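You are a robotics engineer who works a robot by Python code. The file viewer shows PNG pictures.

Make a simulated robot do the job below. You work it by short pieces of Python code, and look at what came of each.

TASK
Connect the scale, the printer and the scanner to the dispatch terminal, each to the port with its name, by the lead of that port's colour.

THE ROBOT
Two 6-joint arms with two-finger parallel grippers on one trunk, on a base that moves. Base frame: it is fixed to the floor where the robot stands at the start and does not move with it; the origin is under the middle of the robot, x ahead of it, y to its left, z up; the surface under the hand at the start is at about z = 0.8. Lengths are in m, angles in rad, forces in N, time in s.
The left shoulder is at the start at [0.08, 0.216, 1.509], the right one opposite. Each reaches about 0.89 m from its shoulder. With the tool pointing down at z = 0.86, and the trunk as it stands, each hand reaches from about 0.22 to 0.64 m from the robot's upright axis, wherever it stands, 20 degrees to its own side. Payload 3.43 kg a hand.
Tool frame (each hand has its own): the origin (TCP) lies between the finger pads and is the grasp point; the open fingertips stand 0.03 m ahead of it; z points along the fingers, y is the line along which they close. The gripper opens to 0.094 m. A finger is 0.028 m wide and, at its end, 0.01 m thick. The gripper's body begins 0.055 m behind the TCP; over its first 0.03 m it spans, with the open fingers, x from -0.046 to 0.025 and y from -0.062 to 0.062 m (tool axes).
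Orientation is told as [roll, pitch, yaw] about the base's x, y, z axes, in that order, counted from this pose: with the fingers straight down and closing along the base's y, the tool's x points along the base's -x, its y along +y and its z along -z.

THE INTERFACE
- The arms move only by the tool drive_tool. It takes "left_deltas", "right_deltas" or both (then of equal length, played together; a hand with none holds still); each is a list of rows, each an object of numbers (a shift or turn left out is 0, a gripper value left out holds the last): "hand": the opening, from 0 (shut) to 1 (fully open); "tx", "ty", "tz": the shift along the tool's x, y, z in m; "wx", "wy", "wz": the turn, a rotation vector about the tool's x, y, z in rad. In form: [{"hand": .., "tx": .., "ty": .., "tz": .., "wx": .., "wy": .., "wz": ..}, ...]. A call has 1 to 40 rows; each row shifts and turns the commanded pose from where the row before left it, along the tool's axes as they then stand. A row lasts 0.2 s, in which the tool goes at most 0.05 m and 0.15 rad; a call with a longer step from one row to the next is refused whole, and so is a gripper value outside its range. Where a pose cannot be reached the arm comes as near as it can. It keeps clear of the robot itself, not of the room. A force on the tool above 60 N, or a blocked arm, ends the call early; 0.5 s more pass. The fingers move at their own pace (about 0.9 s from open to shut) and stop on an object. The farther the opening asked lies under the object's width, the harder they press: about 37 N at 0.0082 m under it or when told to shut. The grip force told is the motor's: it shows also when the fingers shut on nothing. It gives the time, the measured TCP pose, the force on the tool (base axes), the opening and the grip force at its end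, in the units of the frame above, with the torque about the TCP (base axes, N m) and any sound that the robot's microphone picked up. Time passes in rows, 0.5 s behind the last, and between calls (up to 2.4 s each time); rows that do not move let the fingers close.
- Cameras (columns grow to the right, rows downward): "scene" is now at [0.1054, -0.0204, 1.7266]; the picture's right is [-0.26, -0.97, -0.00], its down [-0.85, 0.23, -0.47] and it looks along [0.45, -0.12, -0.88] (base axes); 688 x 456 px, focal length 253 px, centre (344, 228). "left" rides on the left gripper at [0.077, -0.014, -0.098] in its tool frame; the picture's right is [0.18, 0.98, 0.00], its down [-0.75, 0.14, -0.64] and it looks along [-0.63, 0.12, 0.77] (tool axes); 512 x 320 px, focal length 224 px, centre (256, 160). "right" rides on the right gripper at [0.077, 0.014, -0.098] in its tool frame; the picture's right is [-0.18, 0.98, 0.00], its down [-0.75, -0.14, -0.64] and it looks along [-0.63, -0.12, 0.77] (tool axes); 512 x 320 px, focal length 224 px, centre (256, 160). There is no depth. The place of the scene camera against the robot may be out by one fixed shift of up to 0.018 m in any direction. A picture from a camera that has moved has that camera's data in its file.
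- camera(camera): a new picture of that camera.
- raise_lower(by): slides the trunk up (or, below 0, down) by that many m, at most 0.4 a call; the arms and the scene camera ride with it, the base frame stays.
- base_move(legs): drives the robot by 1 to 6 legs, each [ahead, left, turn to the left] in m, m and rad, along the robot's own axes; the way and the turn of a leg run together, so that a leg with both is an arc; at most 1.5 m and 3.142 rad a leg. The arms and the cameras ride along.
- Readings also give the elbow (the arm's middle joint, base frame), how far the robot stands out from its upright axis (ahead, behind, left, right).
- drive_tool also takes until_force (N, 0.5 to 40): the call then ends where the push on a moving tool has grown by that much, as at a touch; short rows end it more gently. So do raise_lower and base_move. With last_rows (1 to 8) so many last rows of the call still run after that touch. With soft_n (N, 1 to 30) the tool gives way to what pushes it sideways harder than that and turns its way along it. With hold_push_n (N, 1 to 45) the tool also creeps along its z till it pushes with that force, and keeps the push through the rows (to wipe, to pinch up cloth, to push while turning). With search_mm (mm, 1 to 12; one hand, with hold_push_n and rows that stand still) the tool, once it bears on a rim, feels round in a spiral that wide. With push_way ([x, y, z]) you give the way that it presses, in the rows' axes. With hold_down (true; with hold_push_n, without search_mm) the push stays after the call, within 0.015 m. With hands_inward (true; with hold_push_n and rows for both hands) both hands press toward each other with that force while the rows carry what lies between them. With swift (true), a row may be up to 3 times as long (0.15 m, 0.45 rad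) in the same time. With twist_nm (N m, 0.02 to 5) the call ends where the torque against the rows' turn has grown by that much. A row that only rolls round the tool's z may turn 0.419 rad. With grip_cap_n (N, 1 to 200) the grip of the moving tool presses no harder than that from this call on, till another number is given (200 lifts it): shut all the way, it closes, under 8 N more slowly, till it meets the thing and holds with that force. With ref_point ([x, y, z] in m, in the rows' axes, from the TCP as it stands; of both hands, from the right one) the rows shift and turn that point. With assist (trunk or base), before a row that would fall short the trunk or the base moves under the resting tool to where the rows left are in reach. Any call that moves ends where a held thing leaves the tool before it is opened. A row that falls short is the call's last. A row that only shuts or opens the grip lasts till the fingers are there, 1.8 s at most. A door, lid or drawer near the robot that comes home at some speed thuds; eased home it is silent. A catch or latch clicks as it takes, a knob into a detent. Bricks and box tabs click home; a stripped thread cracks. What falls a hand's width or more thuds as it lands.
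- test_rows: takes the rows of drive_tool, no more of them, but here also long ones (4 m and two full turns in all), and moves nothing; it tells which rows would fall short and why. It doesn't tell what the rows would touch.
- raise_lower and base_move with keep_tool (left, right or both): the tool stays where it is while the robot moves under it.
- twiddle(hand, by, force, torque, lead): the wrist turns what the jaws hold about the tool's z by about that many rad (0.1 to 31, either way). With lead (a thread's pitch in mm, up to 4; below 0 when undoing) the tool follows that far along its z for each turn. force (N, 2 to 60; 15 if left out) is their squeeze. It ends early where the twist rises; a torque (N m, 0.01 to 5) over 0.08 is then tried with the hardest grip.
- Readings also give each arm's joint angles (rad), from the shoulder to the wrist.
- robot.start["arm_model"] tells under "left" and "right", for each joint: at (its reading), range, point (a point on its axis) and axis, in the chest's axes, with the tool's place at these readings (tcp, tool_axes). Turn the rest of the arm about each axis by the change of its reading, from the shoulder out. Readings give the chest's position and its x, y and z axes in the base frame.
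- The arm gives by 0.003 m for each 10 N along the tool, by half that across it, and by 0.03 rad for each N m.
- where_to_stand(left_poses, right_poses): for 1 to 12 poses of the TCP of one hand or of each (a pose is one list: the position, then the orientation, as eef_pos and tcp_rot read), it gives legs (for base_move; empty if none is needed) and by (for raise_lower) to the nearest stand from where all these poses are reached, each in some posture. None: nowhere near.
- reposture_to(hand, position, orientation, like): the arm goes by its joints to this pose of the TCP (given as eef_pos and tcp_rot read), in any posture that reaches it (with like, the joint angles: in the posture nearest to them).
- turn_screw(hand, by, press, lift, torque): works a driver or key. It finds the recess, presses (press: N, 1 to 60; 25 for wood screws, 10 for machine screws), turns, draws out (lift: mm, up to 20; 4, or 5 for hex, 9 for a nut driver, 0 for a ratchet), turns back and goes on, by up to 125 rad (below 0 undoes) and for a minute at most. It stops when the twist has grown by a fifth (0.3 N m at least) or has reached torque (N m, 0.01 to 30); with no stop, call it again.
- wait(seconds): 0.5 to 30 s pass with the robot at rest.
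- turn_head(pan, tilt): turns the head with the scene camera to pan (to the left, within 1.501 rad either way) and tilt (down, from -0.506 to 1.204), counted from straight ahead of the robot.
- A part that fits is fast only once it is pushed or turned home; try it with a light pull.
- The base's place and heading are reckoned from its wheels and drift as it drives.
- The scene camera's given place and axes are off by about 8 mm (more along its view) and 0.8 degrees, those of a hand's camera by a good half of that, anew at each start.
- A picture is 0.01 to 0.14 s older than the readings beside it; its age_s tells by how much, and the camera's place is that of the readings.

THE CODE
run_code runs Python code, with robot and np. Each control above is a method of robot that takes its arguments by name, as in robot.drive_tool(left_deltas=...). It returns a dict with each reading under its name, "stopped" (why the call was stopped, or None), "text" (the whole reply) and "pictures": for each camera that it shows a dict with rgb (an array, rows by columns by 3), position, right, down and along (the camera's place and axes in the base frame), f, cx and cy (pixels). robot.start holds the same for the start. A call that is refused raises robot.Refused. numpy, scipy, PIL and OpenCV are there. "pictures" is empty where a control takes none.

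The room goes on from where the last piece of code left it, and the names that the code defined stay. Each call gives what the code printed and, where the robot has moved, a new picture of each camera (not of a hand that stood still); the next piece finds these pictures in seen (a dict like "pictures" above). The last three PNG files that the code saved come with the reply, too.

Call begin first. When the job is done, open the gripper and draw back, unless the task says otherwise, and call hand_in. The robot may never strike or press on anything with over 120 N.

Request:
begin()

```text
The code runs in /workdir/runs/start0.
t: 0.0
left_eef_pos: [0.4451, 0.1213, 0.9999]
left_tcp_rot: [-0.001, 0.001, -0.001]
left_force: [-0.2, 0.0, 0.1]
left_wrist_torque: [0.01, 0.01, -0.03]
left_opening: 0.0937
left_finger_force: 0.1
left_joint angles: [-0.253, 0.068, 0.0, 1.792, 0.0, -1.861, 0.253]
left_elbow: [0.1399, 0.2011, 1.1485]
right_eef_pos: [0.4956, -0.6765, 1.0596]
right_tcp_rot: [-0.002, -0.001, 0.001]
right_force: [0.3, 0.5, 0.2]
right_wrist_torque: [0.01, 0.01, 0.01]
right_opening: 0.0941
right_finger_force: 0.2
right_joint angles: [0.836, 0.88, 0.0, 0.677, 0.0, -1.557, -0.836]
right_elbow: [0.2822, -0.4397, 1.3039]
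trunk travel left (down, up): [-0.84, 0.0]
robot x, y, heading: [-0.0041, -0.0002, 0.001]
stands out: [0.549, 0.332, 0.304, 0.738]
chest position: [0.0004, -0.0009, 1.5085]
chest axes: [[1.0, 0.0, -0.0002], [0.0, 1.0, 0.0001], [0.0002, -0.0001, 1.0]]
head pan, tilt: [-0.264, 1.082]
at 0 s; pictures: scene, right, left
```

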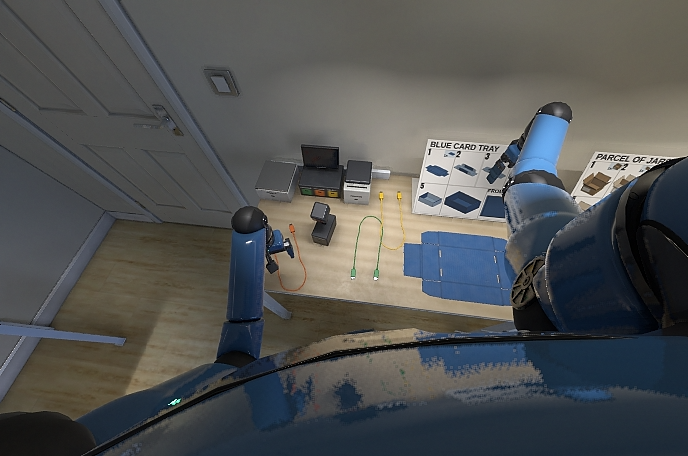

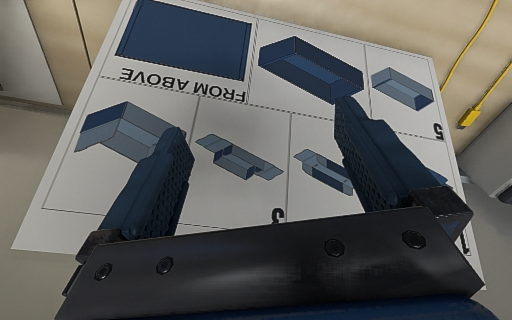

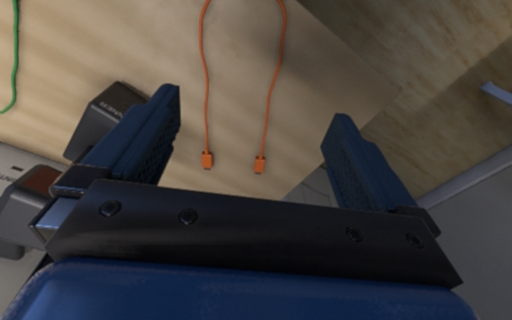

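```python
from PIL import Image
import cv2
print(robot.start.keys())
for k,v in robot.start['pictures'].items():
    print(k,{a:(b if a!='rgb' else b.shape) for a,b in v.items()})
print(robot.start['arm_model'])
def crop(p,box,s=4,name='c.png'):
    im=Image.fromarray(p['rgb']).crop(box)
    im=im.resize((im.width*s,im.height*s),Image.LANCZOS)
    im.save(name)
crop(robot.start['pictures']['scene'],(230,130,430,310),6,'a.png')
```

```text
dict_keys(['stopped', 'text', 't', 'left_eef_pos', 'left_tcp_rot', 'left_force', 'left_wrist_torque', 'left_opening', 'left_finger_force', 'left_joint angles', 'left_elbow', 'right_eef_pos', 'right_tcp_rot', 'right_force', 'right_wrist_torque', 'right_opening', 'right_finger_force', 'right_joint angles', 'right_elbow', 'trunk travel left (down, up)', 'robot x, y, heading', 'stands out', 'chest position', 'chest axes', 'head pan, tilt', 'pictures', 'arm_model'])
scene {'position': array([ 0.1054, -0.0204,  1.7266]), 'right': array([-2.605e-01, -9.655e-01, -1.000e-04]), 'down': array([-0.8526,  0.2301, -0.4692]), 'along': array([ 0.453 , -0.1222, -0.8831]), 'f': 253.2, 'cx': 344.0, 'cy': 228.0, 'age_s': 0.042, 'rgb': (456, 688, 3)}
right {'position': array([ 0.4166, -0.6613,  1.1565]), 'right': array([ 0.1846,  0.9828, -0.0023]), 'down': array([ 0.7545, -0.1403,  0.6411]), 'along': array([ 0.6298, -0.12  , -0.7675]), 'f': 223.8, 'cx': 256.0, 'cy': 160.0, 'age_s': 0.021, 'rgb': (320, 512, 3)}
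left {'position': array([0.3688, 0.1055, 1.0951]), 'right': array([-1.857e-01,  9.826e-01, -3.000e-04]), 'down': array([0.7543, 0.1428, 0.6408]), 'along': array([ 0.6297,  0.1187, -0.7677]), 'f': 223.8, 'cx': 256.0, 'cy': 160.0, 'age_s': 0.039, 'rgb': (320, 512, 3)}
{'left': {'at': [-0.25377, 0.06842, 0.0, 1.79263, 0.0, -1.86104, 0.25377], 'range': [[-1.8675, 1.8675], [-1.15192, 2.16421], [0.0, 0.0], [0.03491, 2.56563], [-2.86234, 2.86234], [-2.00713, 2.00713], [-3.00197, 3.00197]], 'point': [[0.0796, 0.2158, 0.1021], [0.0797, 0.2158, 0.0002], [0.0869, 0.2139, -0.1083], [0.1395, 0.2003, -0.3588], [0.244, 0.1732, -0.3652], [0.4443, 0.1213, -0.3033], [0.4443, 0.1213, -0.3733]], 'axis': [[-0.0002, 0.0001, 1.0], [-0.251, -0.968, 0.0001], [0.0, 0.0, 0.0], [-0.251, -0.968, 0.0001], [-0.9274, 0.2405, -0.2865], [-0.251, -0.968, 0.0], [-0.0002, 0.0001, 1.0]], 'slides': [False, False, False, False, False, False, False], 'tcp': [0.4443, 0.1212, -0.5083], 'tool_axes': [[-1.0, 0.0, -0.0002], [0.0, 1.0, -0.0001], [0.0002, -0.0001, -1.0]]}, 'right': {'at': [0.83671, 0.88017, 0.0, 0.67754, -0.0007, -1.55736, -0.83654], 'range': [[-1.8675, 1.8675], [-1.15192, 2.16421], [0.0, 0.0], [0.03491, 2.56563], [-2.86234, 2.86234], [-2.00713, 2.00713], [-3.00197, 3.00197]], 'point': [[0.0796, -0.2154, 0.1021], [0.0797, -0.2154, 0.0003], [0.1358, -0.2777, -0.069], [0.2826, -0.4404, -0.202], [0.3504, -0.5155, -0.2403], [0.495, -0.6758, -0.2431], [0.495, -0.6759, -0.3131]], 'axis': [[0.0002, -0.0001, -1.0], [-0.7425, -0.6698, -0.0001], [0.0, 0.0, 0.0], [-0.7425, -0.6698, -0.0001], [0.6698, -0.7424, -0.0128], [-0.7425, -0.6699, 0.0007], [-0.0001, -0.0008, -1.0]], 'slides': [False, False, False, False, False, False, False], 'tcp': [0.495, -0.676, -0.4481], 'tool_axes': [[-1.0, 0.0003, 0.0001], [0.0003,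 1.0, -0.0008], [-0.0001, -0.0008, -1.0]]}}
at 0 s; pictures: a.png
```

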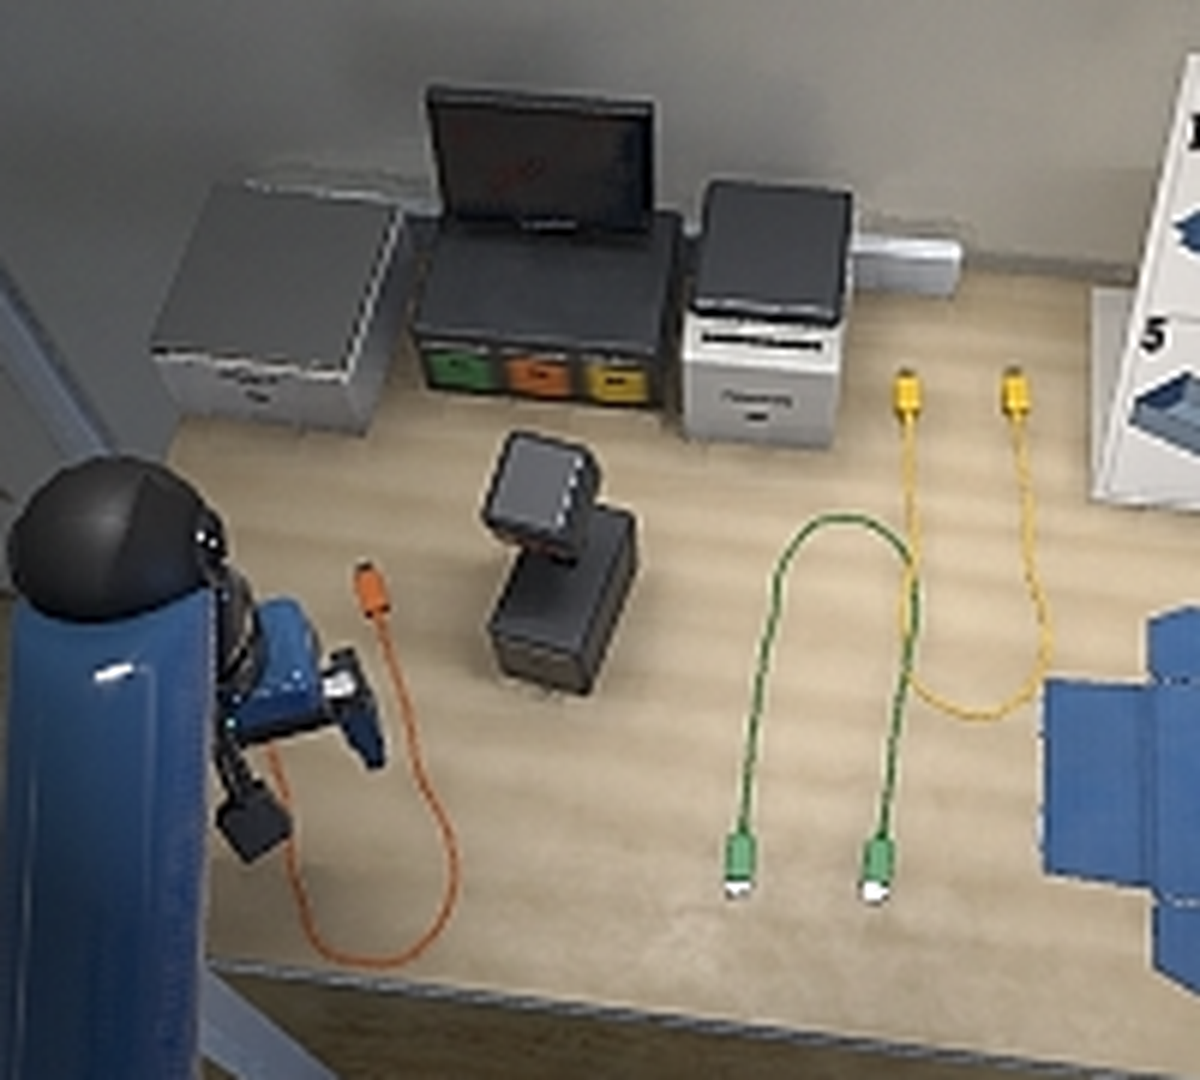

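```python
from scipy.spatial.transform import Rotation as Rot
np.set_printoptions(precision=4,suppress=True,linewidth=150)
R0=np.diag([-1.,1,-1])
def rpy2R(r): return Rot.from_euler('xyz',r).as_matrix()@R0
def R2rpy(R): return Rot.from_matrix(R@R0.T).as_euler('xyz')
def ray(p,u,v):
    d=np.array(p['along'])+np.array(p['right'])*(u-p['cx'])/p['f']+np.array(p['down'])*(v-p['cy'])/p['f']
    return np.array(p['position']),d/np.linalg.norm(d)
def hit(p,u,v,z=0.8):
    o,d=ray(p,u,v); return o+d*(z-o[2])/d[2]
def proj(p,X):
    d=np.array(X)-p['position']; a=d@p['along']
    return np.array([p['cx']+p['f']*(d@p['right'])/a,p['cy']+p['f']*(d@p['down'])/a])
def tri(obs):
    A=np.zeros((3,3));b=np.zeros(3)
    for p,u,v in obs:
        o,d=ray(p,u,v);M=np.eye(3)-np.outer(d,d);A+=M;b+=M@o
    X=np.linalg.solve(A,b)
    return X,[np.round(proj(p,X)-[u,v],1) for p,u,v in obs]
S=robot.start['pictures']['scene']
def c(u,v,z=.8): return hit(S,230+u/6,130+v/6,z)
for n,u,v in [('scale fl',185,420),('scale fr',362,432),('term fl',428,392),('term fr',660,408),('pr fl',685,440),('pr fr',830,447),('scan a',505,675),('scan b',588,695),('scan c',635,565),('or',370,590),('g1',740,860),('g2',878,865),('y1',905,395),('y2',1015,393),('edge',210,965),('edge',1200,1070),('back',1100,270),('sign',1095,500),('card',1045,870),('card',1045,685)]:
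    print(n,c(u,v))
L=robot.start['pictures']['left']
print(hit(L,207,160),hit(L,260,165))
```

```text
scale fl [0.8109 0.1685 0.8   ]
scale fr [0.7666 0.0449 0.8   ]
term fl [ 0.7891 -0.0082  0.8   ]
term fr [ 0.7304 -0.1707  0.8   ]
pr fl [ 0.6984 -0.1811  0.8   ]
pr fr [ 0.6651 -0.2812  0.8   ]
scan a [ 0.5482 -0.0156  0.8   ]
scan b [ 0.5195 -0.0659  0.8   ]
scan c [ 0.6071 -0.1204  0.8   ]
or [0.6357 0.061  0.8   ]
g1 [ 0.384  -0.1321  0.8   ]
g2 [ 0.3582 -0.2151  0.8   ]
y1 [ 0.6943 -0.3488  0.8   ]
y2 [ 0.6748 -0.4281  0.8   ]
edge [0.4046 0.1985 0.8   ]
edge [ 0.1898 -0.359   0.8   ]
back [ 0.7666 -0.5336  0.8   ]
sign [ 0.573  -0.4499  0.8   ]
card [ 0.3278 -0.3154  0.8   ]
card [ 0.447  -0.3623  0.8   ]
[0.6265 0.0684 0.8   ] [0.6208 0.1601 0.8   ]
at 0 s; pictures: none, as the robot has not moved
```

```python
import pickle,os
ST={'last':robot.start}
PICS={}
def upd(r):
    ST['last']=r; return r
def pose(h):
    r=ST['last']; return np.array(r[h+'_eef_pos']),rpy2R(r[h+'_tcp_rot'])
def mkrows(p0,Ra,p1,Rb,step=0.03,astep=0.1,hand=None,n=None):
    rv=Rot.from_matrix(Ra.T@Rb).as_rotvec()
    if n is None: n=max(1,int(np.ceil(max(np.linalg.norm(p1-p0)/step,np.linalg.norm(rv)/astep))))
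    rows=[];R=Ra.copy()
    for i in range(n):
        d=R.T@(p1-p0)/n
        row=dict(tx=float(d[0]),ty=float(d[1]),tz=float(d[2]),wx=float(rv[0]/n),wy=float(rv[1]/n),wz=float(rv[2]/n))
        if hand is not None: row['hand']=hand
        rows.append(row); R=R@Rot.from_rotvec(rv/n).as_matrix()
    return rows
def brief(r,h):
    print('t',r['t'],h,'pos',r[h+'_eef_pos'],'rot',r[h+'_tcp_rot'],'F',r[h+'_force'],'T',r[h+'_wrist_torque'],'open',r[h+'_opening'],'grip',r[h+'_finger_force'],'stop',r['stopped'])
def test(h,p,rpy):
    p0,Ra=pose(h)
    rows=mkrows(p0,Ra,np.array(p,float),rpy2R(rpy),0.04,0.12)
    return robot.test_rows(**{h+'_deltas':rows})['text']
def go(h,p,rpy=None,step=0.03,astep=0.1,hand=None,quiet=False,**kw):
    p0,Ra=pose(h)
    Rb=Ra if rpy is None else (rpy2R(rpy) if np.ndim(rpy)==1 else rpy)
    rows=mkrows(p0,Ra,np.array(p,float),Rb,step,astep,hand)
    assert len(rows)<=40,len(rows)
    r=upd(robot.drive_tool(**{h+'_deltas':rows},**kw))
    if not quiet: brief(r,h)
    return r
def show(p,name='a.png',s=2,box=None,flip=True):
    im=Image.fromarray(p['rgb'])
    if box: im=im.crop(box)
    im=im.resize((im.width*s,im.height*s),Image.LANCZOS)
    if flip: im=im.rotate(180)
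    im.save(name)
print(test('left',[0.60,0.13,1.0],[0,-0.6,-0.35]))
print(robot.where_to_stand(left_poses=[[0.76,0.11,0.85,0,-0.3,-0.35],[0.74,-0.05,0.85,0,-0.2,-0.35],[0.62,0.07,0.83,0,-0.2,-0.35]])['text'])
```

```text
every row is in reach
legs: [[0.15, 0.0, 0.0], [0.0, 0.0, -0.262]]
by: -0.2
at 0 s; pictures: scene
```

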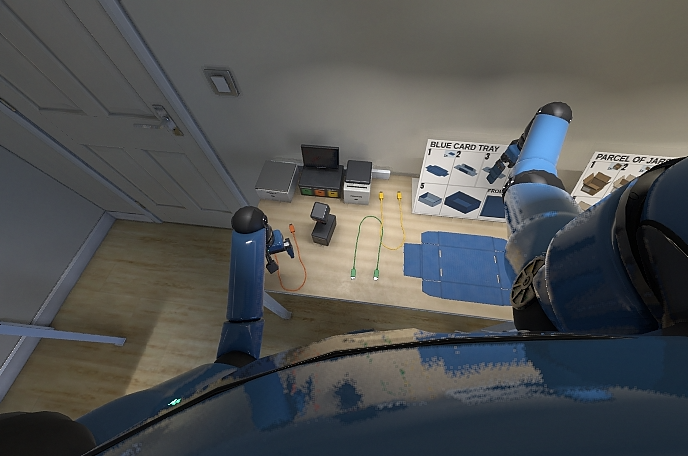

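```python
r=go('left',[0.64,0.11,0.97],[0,-0.6,-0.35])
print(r['pictures'].keys())
PICS['L1']=robot.camera(camera='left')['pictures']['left']
show(PICS['L1'],'a.png',3)
```

```text
t 2.0 left pos [0.6399, 0.1105, 0.9722] rot [0.001, -0.597, -0.349] F [1.3, -0.3, 0.2] T [0.01, 0.03, -0.01] open 0.0937 grip 0.0 stop None
dict_keys([])
at 2 s; pictures: scene, left, a.png
```

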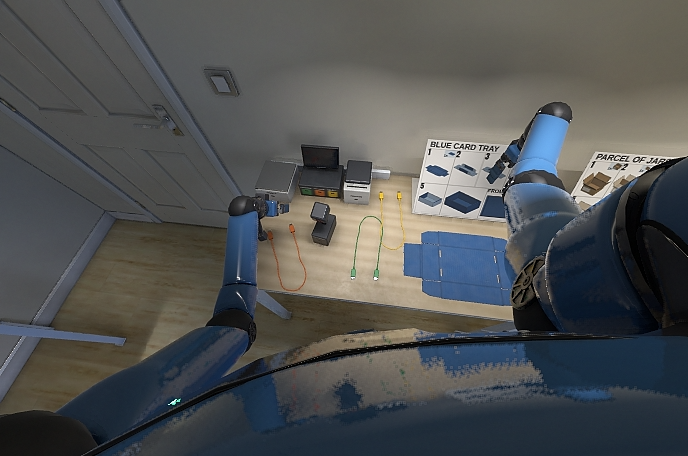

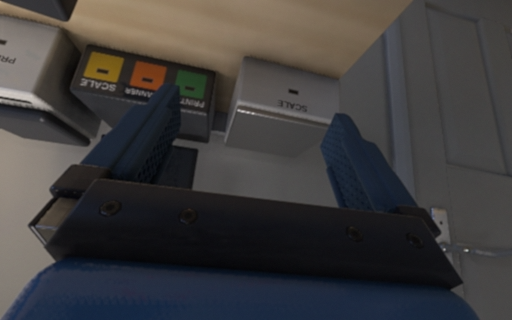

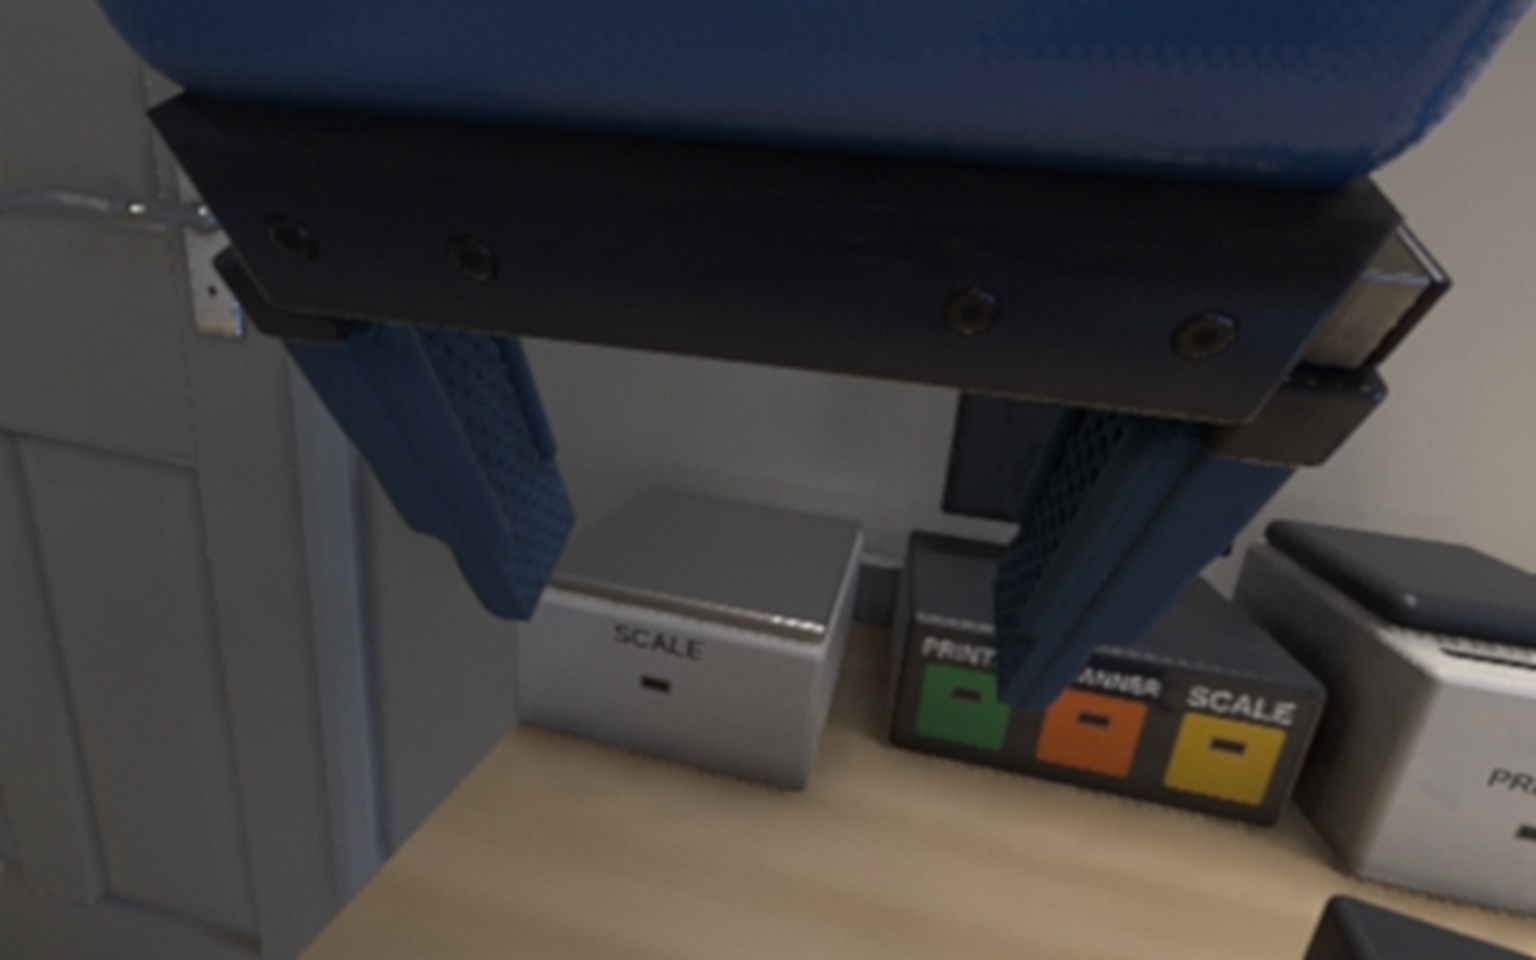

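```python
print(test('left',[0.52,0.07,0.97],[0,-0.4,-1.2]))
r=go('left',[0.52,0.07,0.97],[0,-0.4,-1.2])
PICS['L2']=robot.camera(camera='left')['pictures']['left']
show(PICS['L2'],'a.png',3)
```

```text
every row is in reach
t 4.3 left pos [0.5195, 0.0679, 0.9658] rot [0.002, -0.402, -1.2] F [0.1, 1.2, 0.3] T [0.0, -0.04, -0.01] open 0.0937 grip 0.1 stop None
at 4 s; pictures: scene, left, a.png
```

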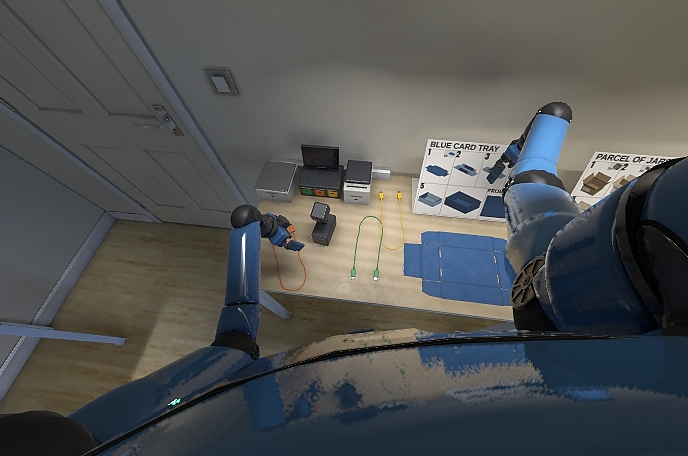

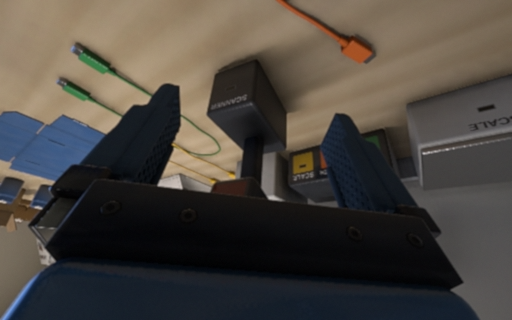

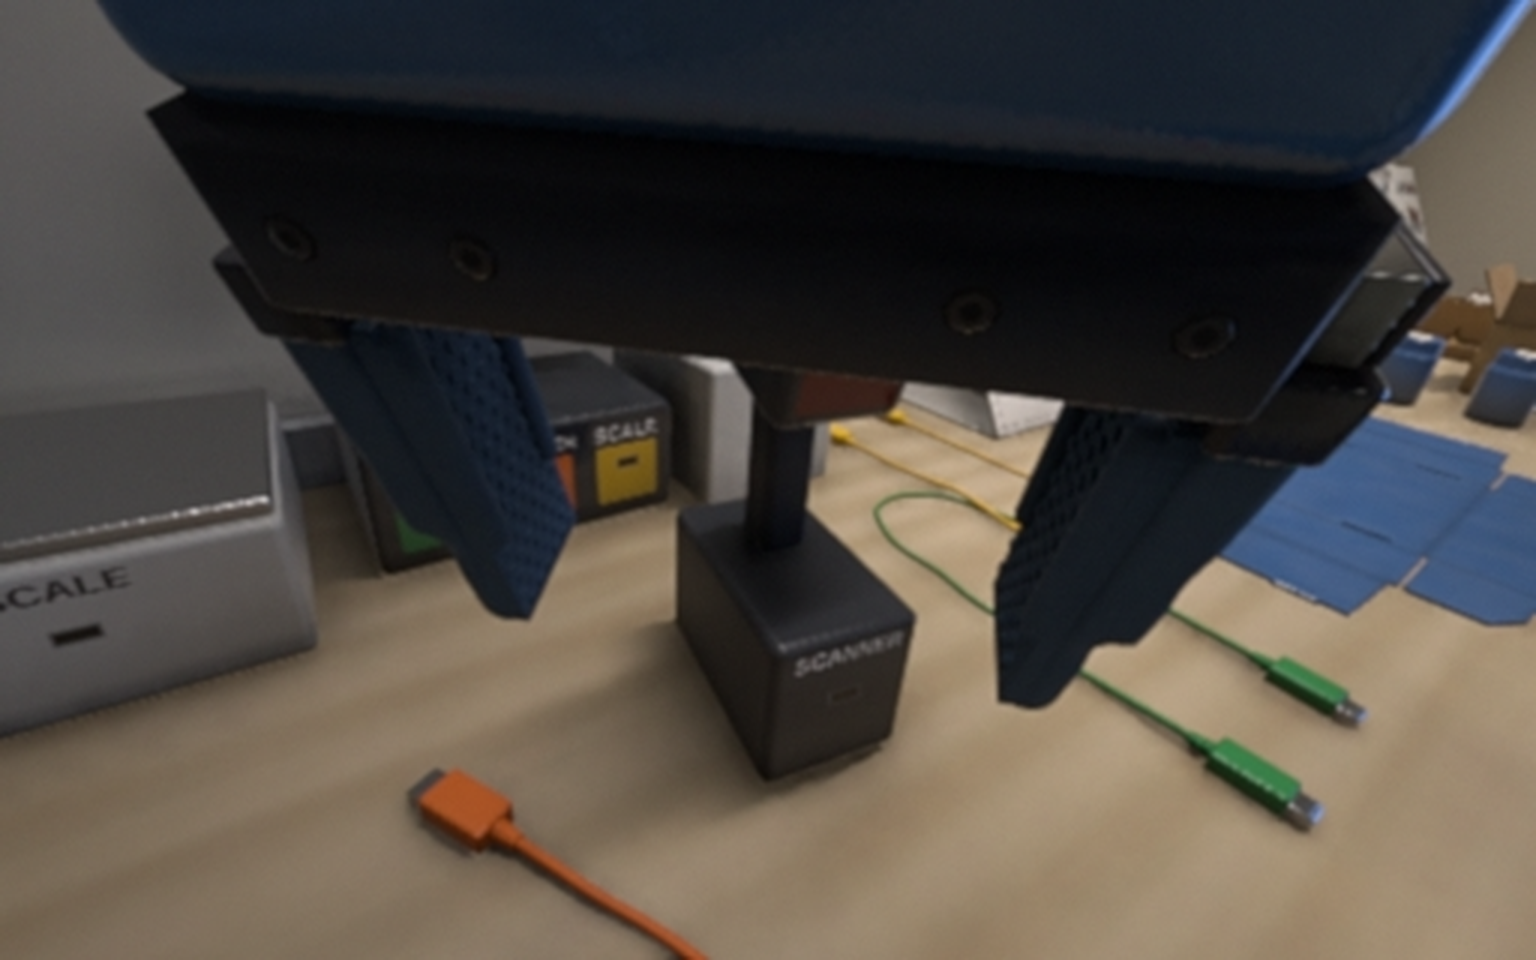

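```python
print(test('left',[0.45,0.25,1.05],[0,-0.1,-2.3]))
r=go('left',[0.45,0.25,1.05],[0,-0.1,-2.3])
PICS['L3']=robot.camera(camera='left')['pictures']['left']
show(PICS['L3'],'a.png',3)
print(r['text'])
```

```text
left hand would fall short: row 9, 10 (row 9: joint 5 at its end (1 is at the shoulder); short by 0.017 m and 0.087 rad; no clear posture reaches the last pose from here; it does with the base -0.071 m ahead and 0.071 to the left; it does with the tool turned by [0.192, -0.175, 0.0] rad about the base axes; with assist the robot looks for a place from which the rows are in reach)
t 6.7 left pos [0.4608, 0.2221, 1.0346] rot [0.028, -0.149, -2.126] F [-0.1, 0.7, 0.3] T [0.02, -0.01, 0.01] open 0.0937 grip 0.1 stop None
t: 6.7
left_eef_pos: [0.4608, 0.2221, 1.0346]
left_tcp_rot: [0.028, -0.149, -2.126]
left_force: [-0.1, 0.7, 0.3]
left_wrist_torque: [0.02, -0.01, 0.01]
left_opening: 0.0937
left_finger_force: 0.1
left_joint angles: [0.089, 0.131, 0.0, 1.819, 0.15, -2.012, -2.152]
left_elbow: [0.1658, 0.2242, 1.1509]
left hand out of reach, approached as far as the arm can: row 11 (row 11: joint 5 at its end (1 is at the shoulder); short by 0.018 m and 0.087 rad)
right_eef_pos: [0.4953, -0.6766, 1.0598]
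right_tcp_rot: [-0.002, -0.001, 0.001]
right_force: [0.1, 0.4, -0.8]
right_wrist_torque: [0.0, -0.02, 0.03]
right_opening: 0.0941
right_finger_force: 0.0
right_joint angles: [0.838, 0.88, 0.0, 0.677, 0.0, -1.559, -0.836]
right_elbow: [0.2822, -0.4397, 1.3039]
left joints allow a turn about the tool's z of: [0.698, -5.061]
trunk travel left (down, up): [-0.84, 0.0]
robot x, y, heading: [-0.0041, -0.0002, 0.001]
stands out: [0.549, 0.332, 0.336, 0.738]
chest position: [0.0003, -0.0008, 1.5085]
chest axes: [[1.0, 0.0, -0.0001], [0.0, 1.0, 0.0001], [0.0001, -0.0001, 1.0]]
head pan, tilt: [-0.264, 1.082]
at 7 s; pictures: scene, left, a.png
```

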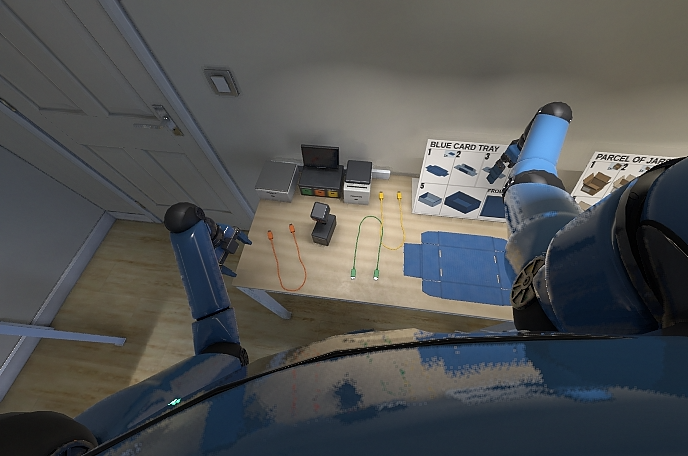

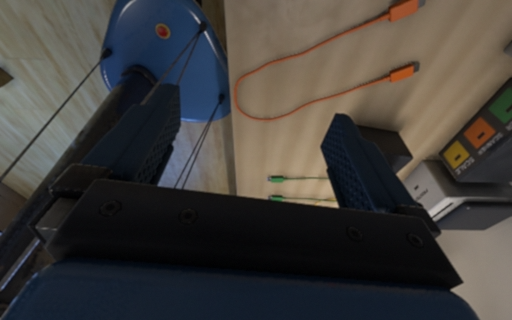

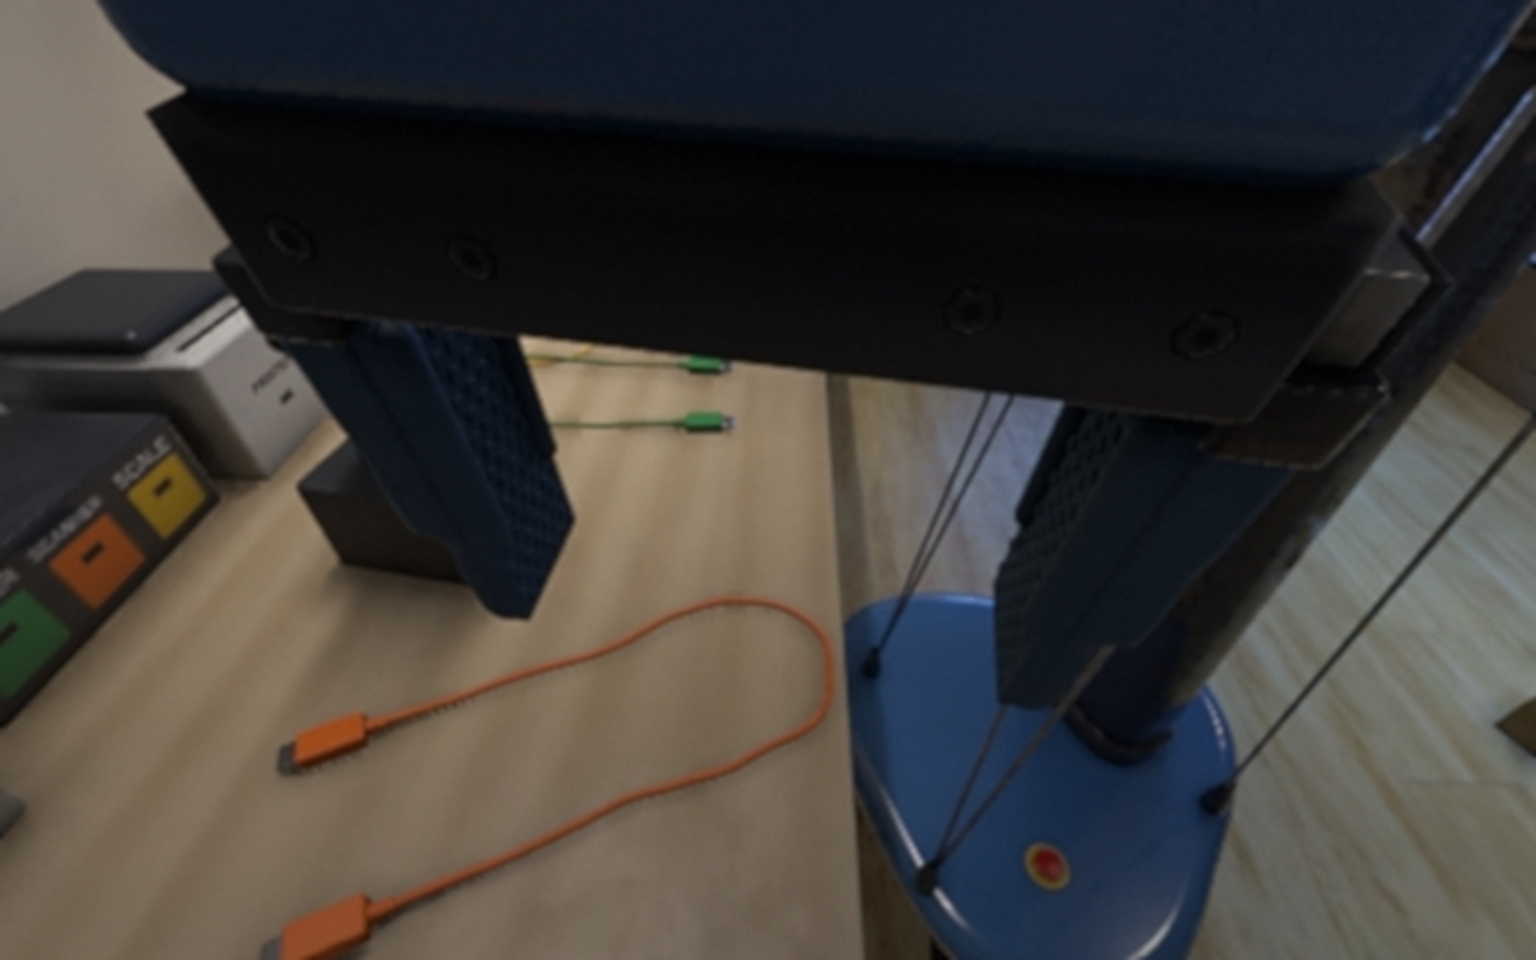

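```python
def fl(u,v,s=3): return 512-u/s,320-v/s
P=PICS['L3']
for n,u,v in [('anchorR',873,665),('anchorL',928,880),('anchorB',1215,802),('front',848,720),('pole',1125,740)]:
    print(n,[hit(P,*fl(u,v),z) for z in (0.15,0.25)])
for u,v in [(828,380),(862,950)]: print('edge',hit(P,*fl(u,v)))
print('leg',hit(S,288,317,0))
r=go('left',[0.42,0.2,1.05],[0,-0.1,-0.35])
print(test('right',[0.42,-0.33,1.12],[0,-0.1,-0.35]))
```

```text
anchorR [array([ 0.1033, -0.2194,  0.15  ]), array([ 0.1435, -0.165 ,  0.25  ])]
anchorL [array([0.1878, 0.0931, 0.15  ]), array([0.2192, 0.1152, 0.25  ])]
anchorB [array([-0.2421,  0.1529,  0.15  ]), array([-0.1663,  0.1688,  0.25  ])]
front [array([ 0.1855, -0.146 ,  0.15  ]), array([ 0.2172, -0.0992,  0.25  ])]
pole [array([-0.1909,  0.0346,  0.15  ]), array([-0.1204,  0.0628,  0.25  ])]
edge [ 0.2679 -0.1315  0.8   ]
edge [0.43   0.2491 0.8   ]
leg [0.4529 0.2633 0.    ]
t 10.7 left pos [0.4198, 0.1988, 1.0507] rot [0.01, -0.103, -0.349] F [0.0, 0.5, 0.0] T [-0.01, 0.0, -0.06] open 0.0937 grip 0.0 stop None
right hand would fall short: row 6, 7, 8, 9 (row 6: joint 5 at its end (1 is at the shoulder); short by 0.039 m and 0.035 rad; no clear posture reaches the last pose from here; it does with the base -0.141 m ahead and 0.141 to the left; it does with the tool turned by [0.105, -0.244, 0.017] rad about the base axes; with assist the robot looks for a place from which the rows are in reach)
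at 11 s; pictures: scene, left
```

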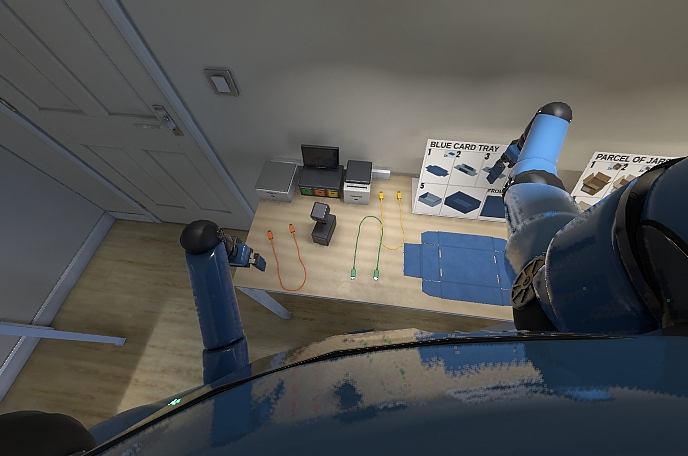

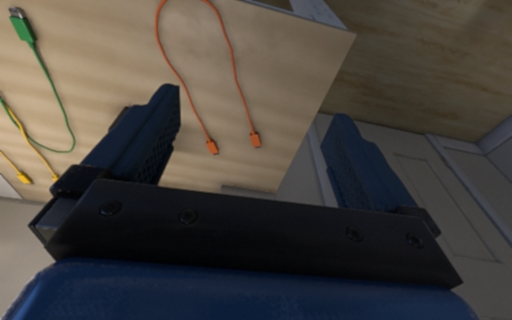

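```python
t=test('right',[0.38,-0.48,1.06],[0,-0.3,-0.35]);print(t)
if 'every' in t:
    r=go('right',[0.38,-0.48,1.06],[0,-0.3,-0.35])
    t=test('right',[0.36,-0.22,0.95],[0,-0.2,-0.35]);print(t)
    if 'every' in t:
        r=go('right',[0.36,-0.22,0.95],[0,-0.2,-0.35])
PICS['R1']=robot.camera(camera='right')['pictures']['right']
show(PICS['R1'],'a.png',3)
```

```text
every row is in reach
t 12.8 right pos [0.3797, -0.4803, 1.0617] rot [0.003, -0.293, -0.356] F [-0.6, 0.3, 0.0] T [-0.01, 0.04, 0.03] open 0.0941 grip 0.0 stop None
every row is in reach
t 15.3 right pos [0.3612, -0.2188, 0.9458] rot [-0.01, -0.208, -0.349] F [0.7, 0.3, -0.2] T [0.01, -0.01, 0.02] open 0.0941 grip 0.0 stop None
at 15 s; pictures: scene, right, a.png
```

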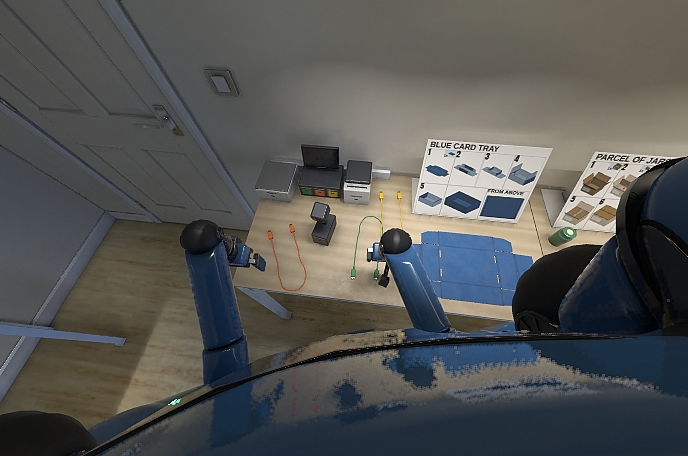

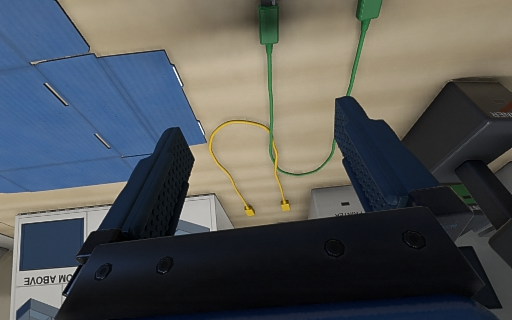

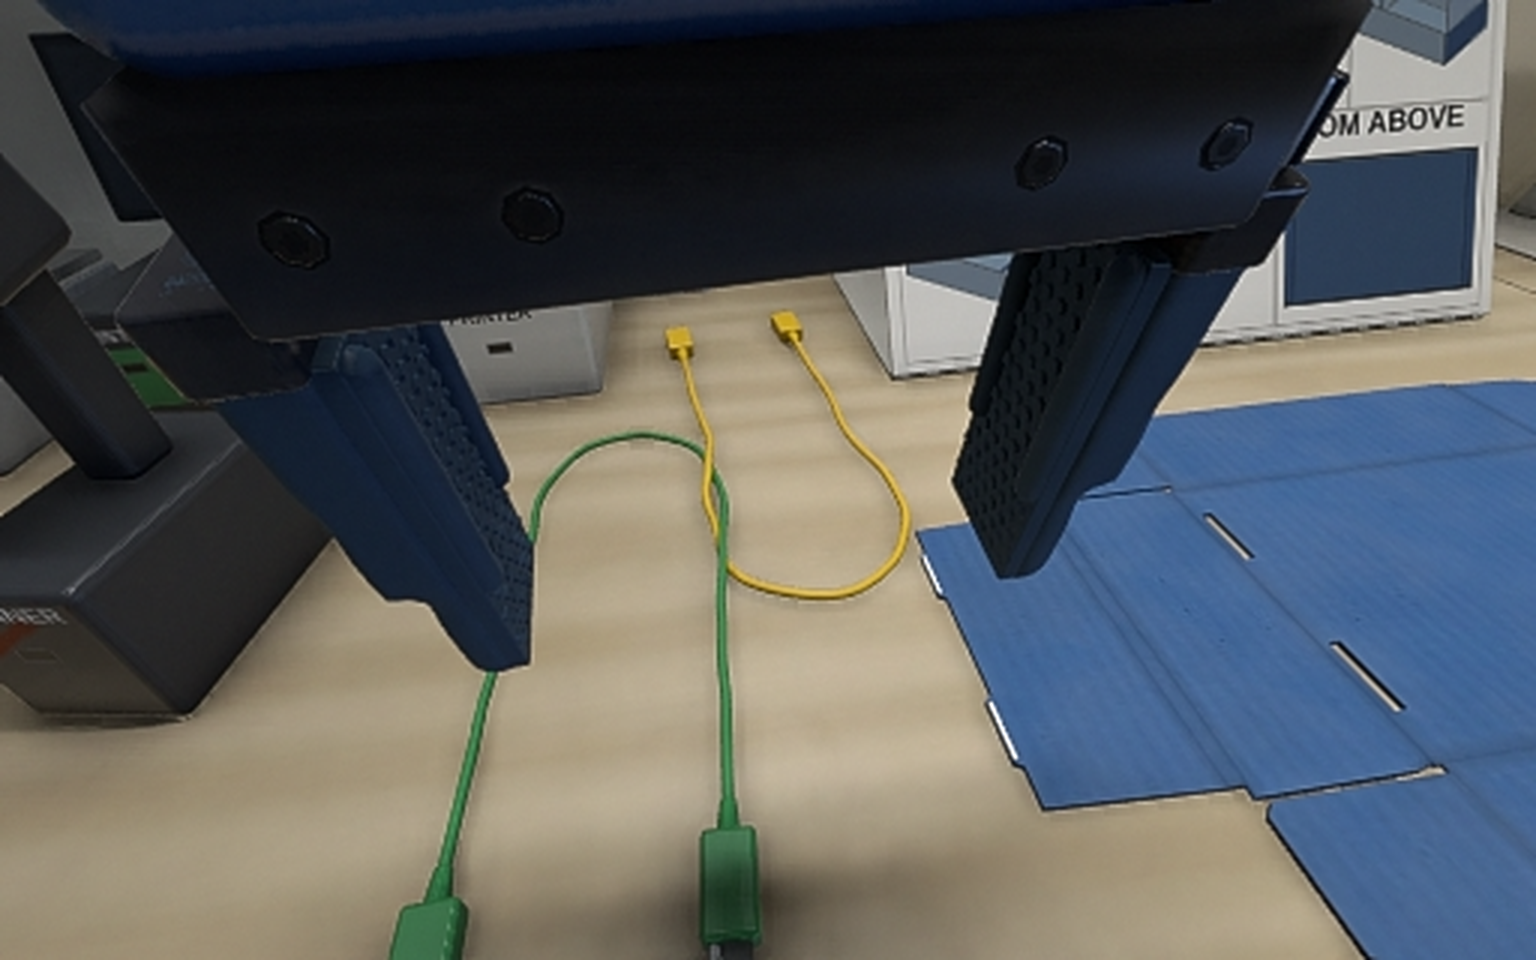

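```python
t=test('right',[0.33,-0.195,0.865],[0,-0.25,-0.35]);print(t)
if 'every' in t:
    r=go('right',[0.33,-0.195,0.865],[0,-0.25,-0.35])
PICS['R2']=robot.camera(camera='right')['pictures']['right']
show(PICS['R2'],'a.png',6,(160,20,400,180))
r=go('right',[0.48,-0.27,0.885],[0,-0.1,-0.35])
PICS['R3']=robot.camera(camera='right')['pictures']['right']
show(PICS['R3'],'b.png',6,(160,0,400,200))
```

```text
every row is in reach
t 16.4 right pos [0.3277, -0.1939, 0.8659] rot [0.009, -0.247, -0.353] F [0.5, -0.1, -0.3] T [0.0, 0.0, 0.0] open 0.0941 grip 0.1 stop None
t 18.1 right pos [0.4808, -0.2726, 0.8874] rot [0.001, -0.101, -0.348] F [-0.5, 0.6, -0.1] T [0.0, -0.01, 0.03] open 0.0941 grip 0.0 stop None
at 18 s; pictures: scene, right, a.png, b.png
```

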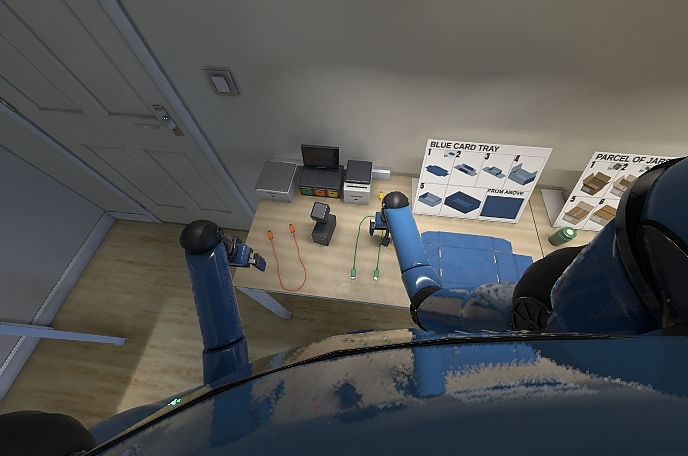

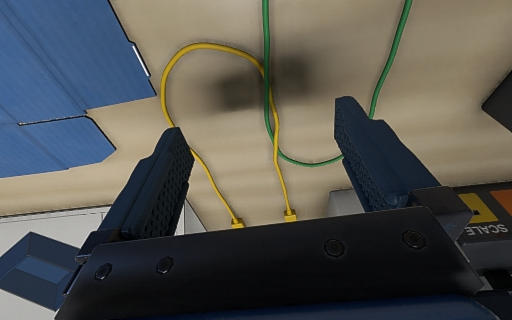

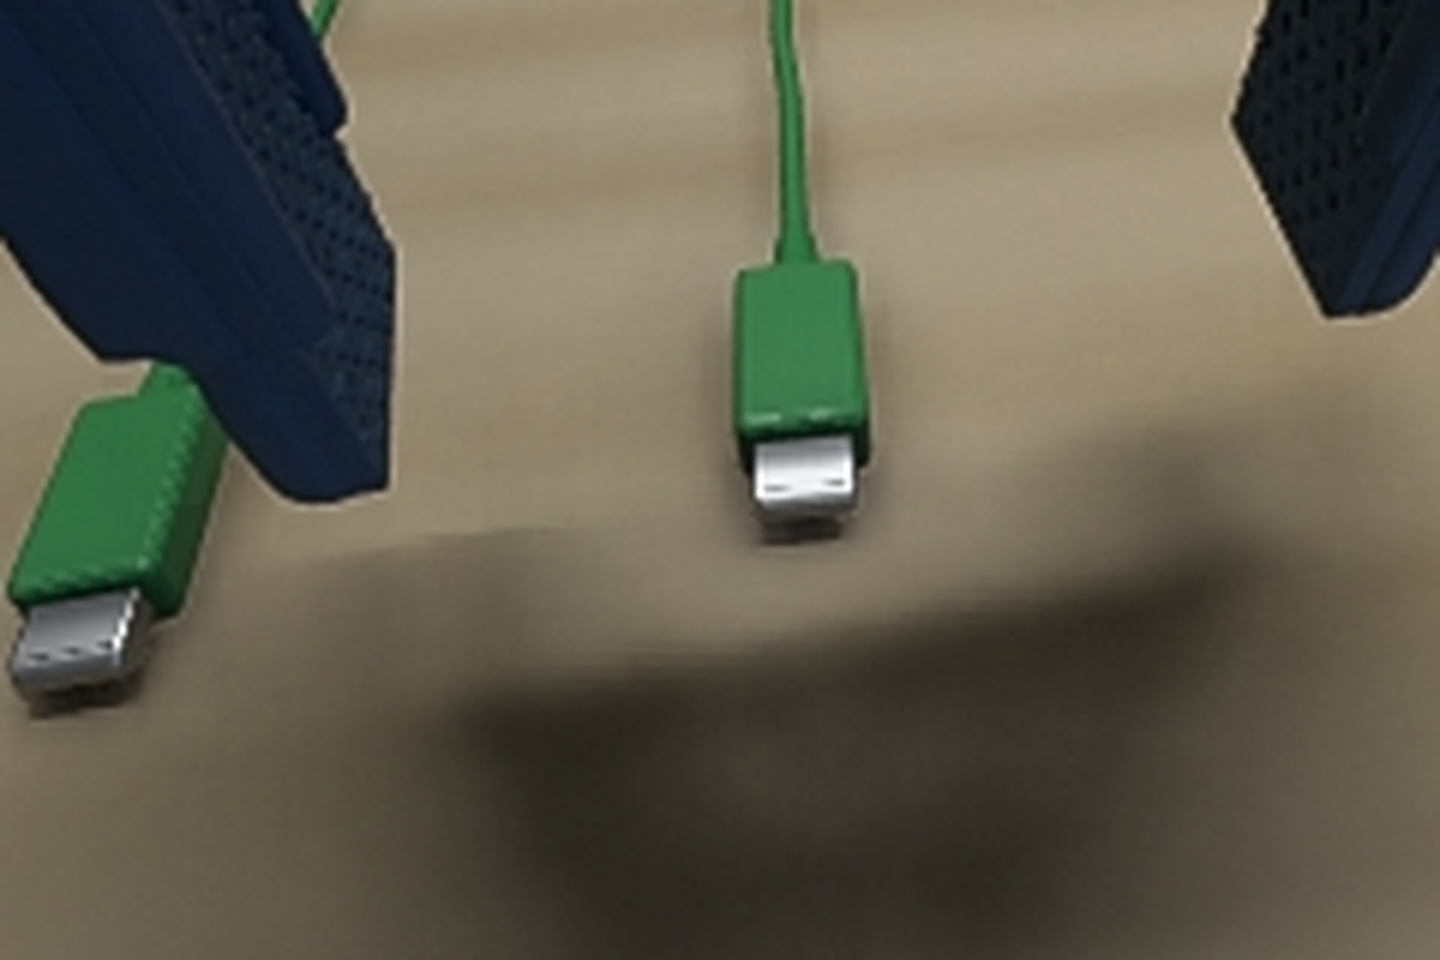

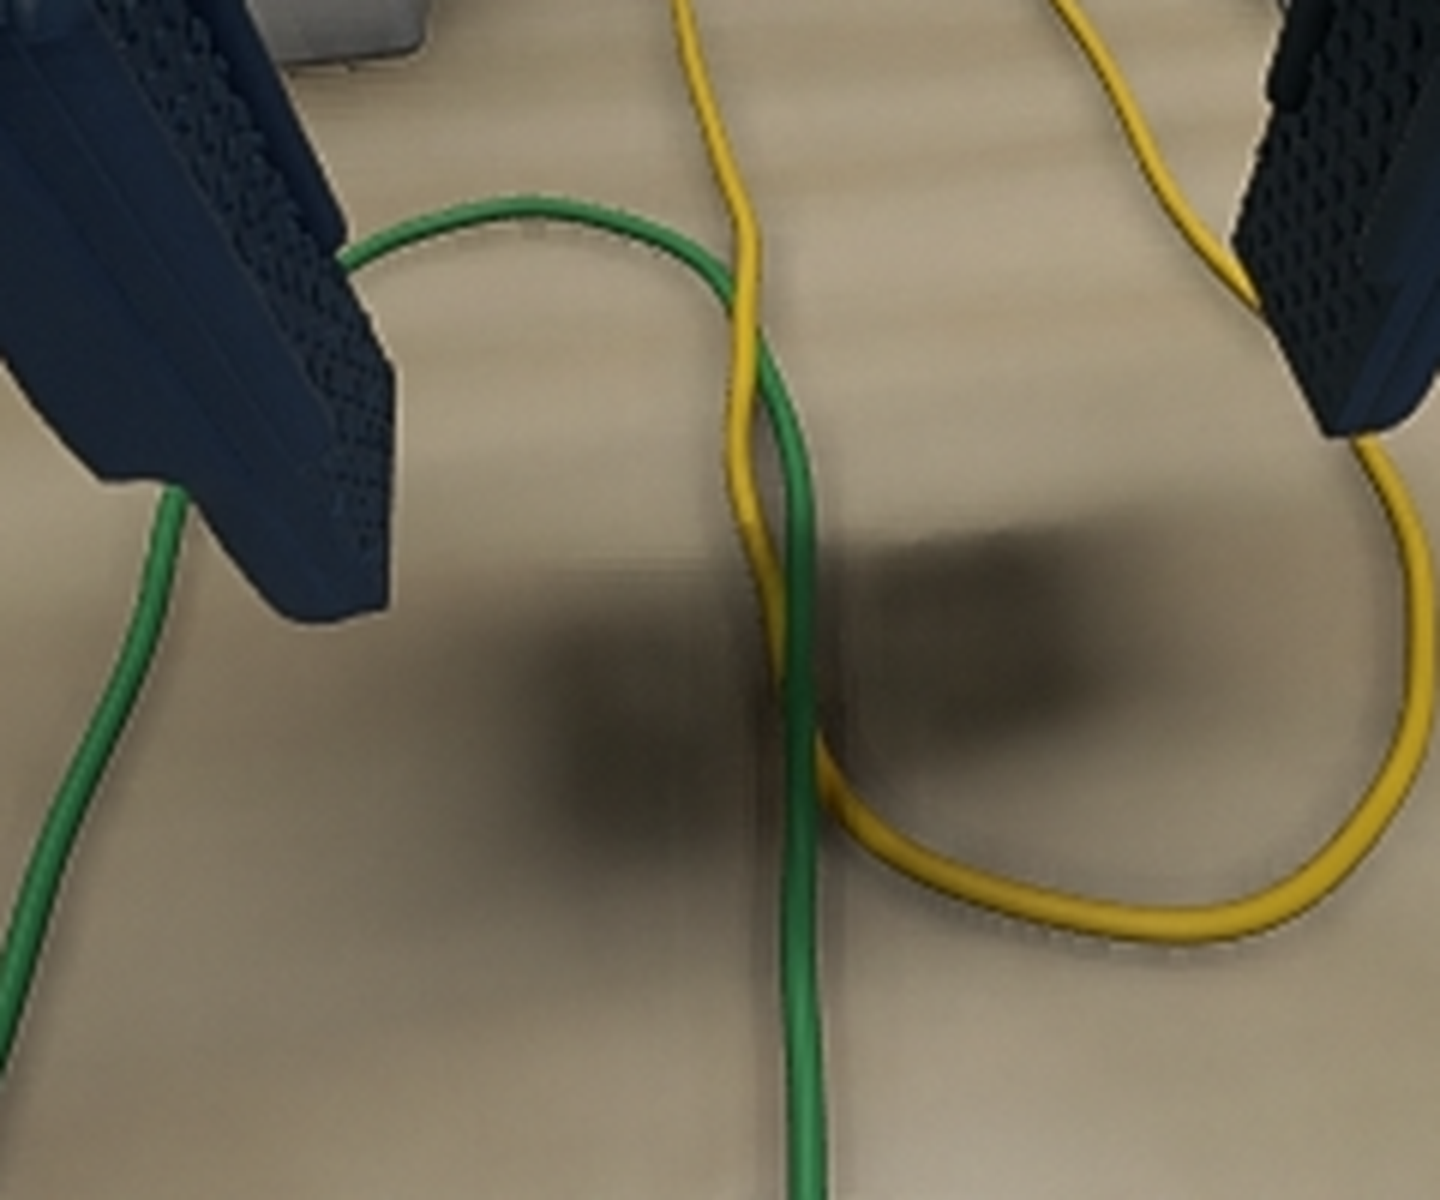

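```python
yawT=-0.385
fT=np.array([np.cos(yawT),np.sin(yawT),0]);lT=np.array([-np.sin(yawT),np.cos(yawT),0])
def FL(X): return np.array([X@fT,X@lT,X[2]])
def XY(f,l,z): return f*fT+l*lT+np.array([0,0,z])
P=PICS['L3']
for u,v in [(848,622),(900,595),(990,595),(1205,690),(1238,760),(1225,860),(1190,955),(945,955),(905,880),(860,780)]:
    print(u,v,[hit(P,*fl(u,v),z)[:2] for z in (0.08,0.2)])
r=go('right',[0.40,-0.30,1.02],[0,-0.2,-0.38])
r=go('left',[0.30,0.36,0.95],[0,0.0,-0.38]) if 'every' in test('left',[0.30,0.36,0.95],[0,0.0,-0.38]) else None
t=test('left',[0.28,0.36,0.93],[0,0.35,-1.5]);print(t)
if 'every' in t: go('left',[0.28,0.36,0.93],[0,0.35,-1.5])
PICS['L4']=robot.camera(camera='left')['pictures']['left']
show(PICS['L4'],'a.png',3)
```

```text
848 622 [array([ 0.0753, -0.3575]), array([ 0.1235, -0.2807])]
900 595 [array([-0.048 , -0.3787]), array([ 0.0144, -0.2994])]
990 595 [array([-0.212 , -0.3151]), array([-0.1306, -0.2432])]
1205 690 [array([-0.435 , -0.0067]), array([-0.3278,  0.0295])]
1238 760 [array([-0.3829,  0.1058]), array([-0.2818,  0.1291])]
1225 860 [array([-0.2418,  0.2077]), array([-0.157 ,  0.2192])]
1190 955 [array([-0.1048,  0.2762]), array([-0.0358,  0.2798])]
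945 955 [array([0.1914, 0.1617]), array([0.2262, 0.1785])]
905 880 [array([0.1957, 0.066 ]), array([0.2299, 0.0939])]
860 780 [array([ 0.1904, -0.0819]), array([ 0.2253, -0.037 ])]
t 19.8 right pos [0.4021, -0.2984, 1.0184] rot [-0.001, -0.198, -0.374] F [-0.2, -0.3, 1.2] T [-0.01, 0.0, -0.04] open 0.0941 grip 0.1 stop None
t 21.9 left pos [0.2979, 0.3594, 0.9495] rot [-0.002, -0.002, -0.376] F [0.0, -0.6, 0.1] T [0.0, 0.03, 0.01] open 0.0937 grip 0.2 stop None
every row is in reach
t 24.8 left pos [0.2828, 0.3612, 0.9289] rot [0.0, 0.347, -1.506] F [0.5, 0.7, 0.2] T [-0.04, 0.03, 0.0] open 0.0937 grip 0.0 stop None
at 25 s; pictures: scene, right, left, a.png
```

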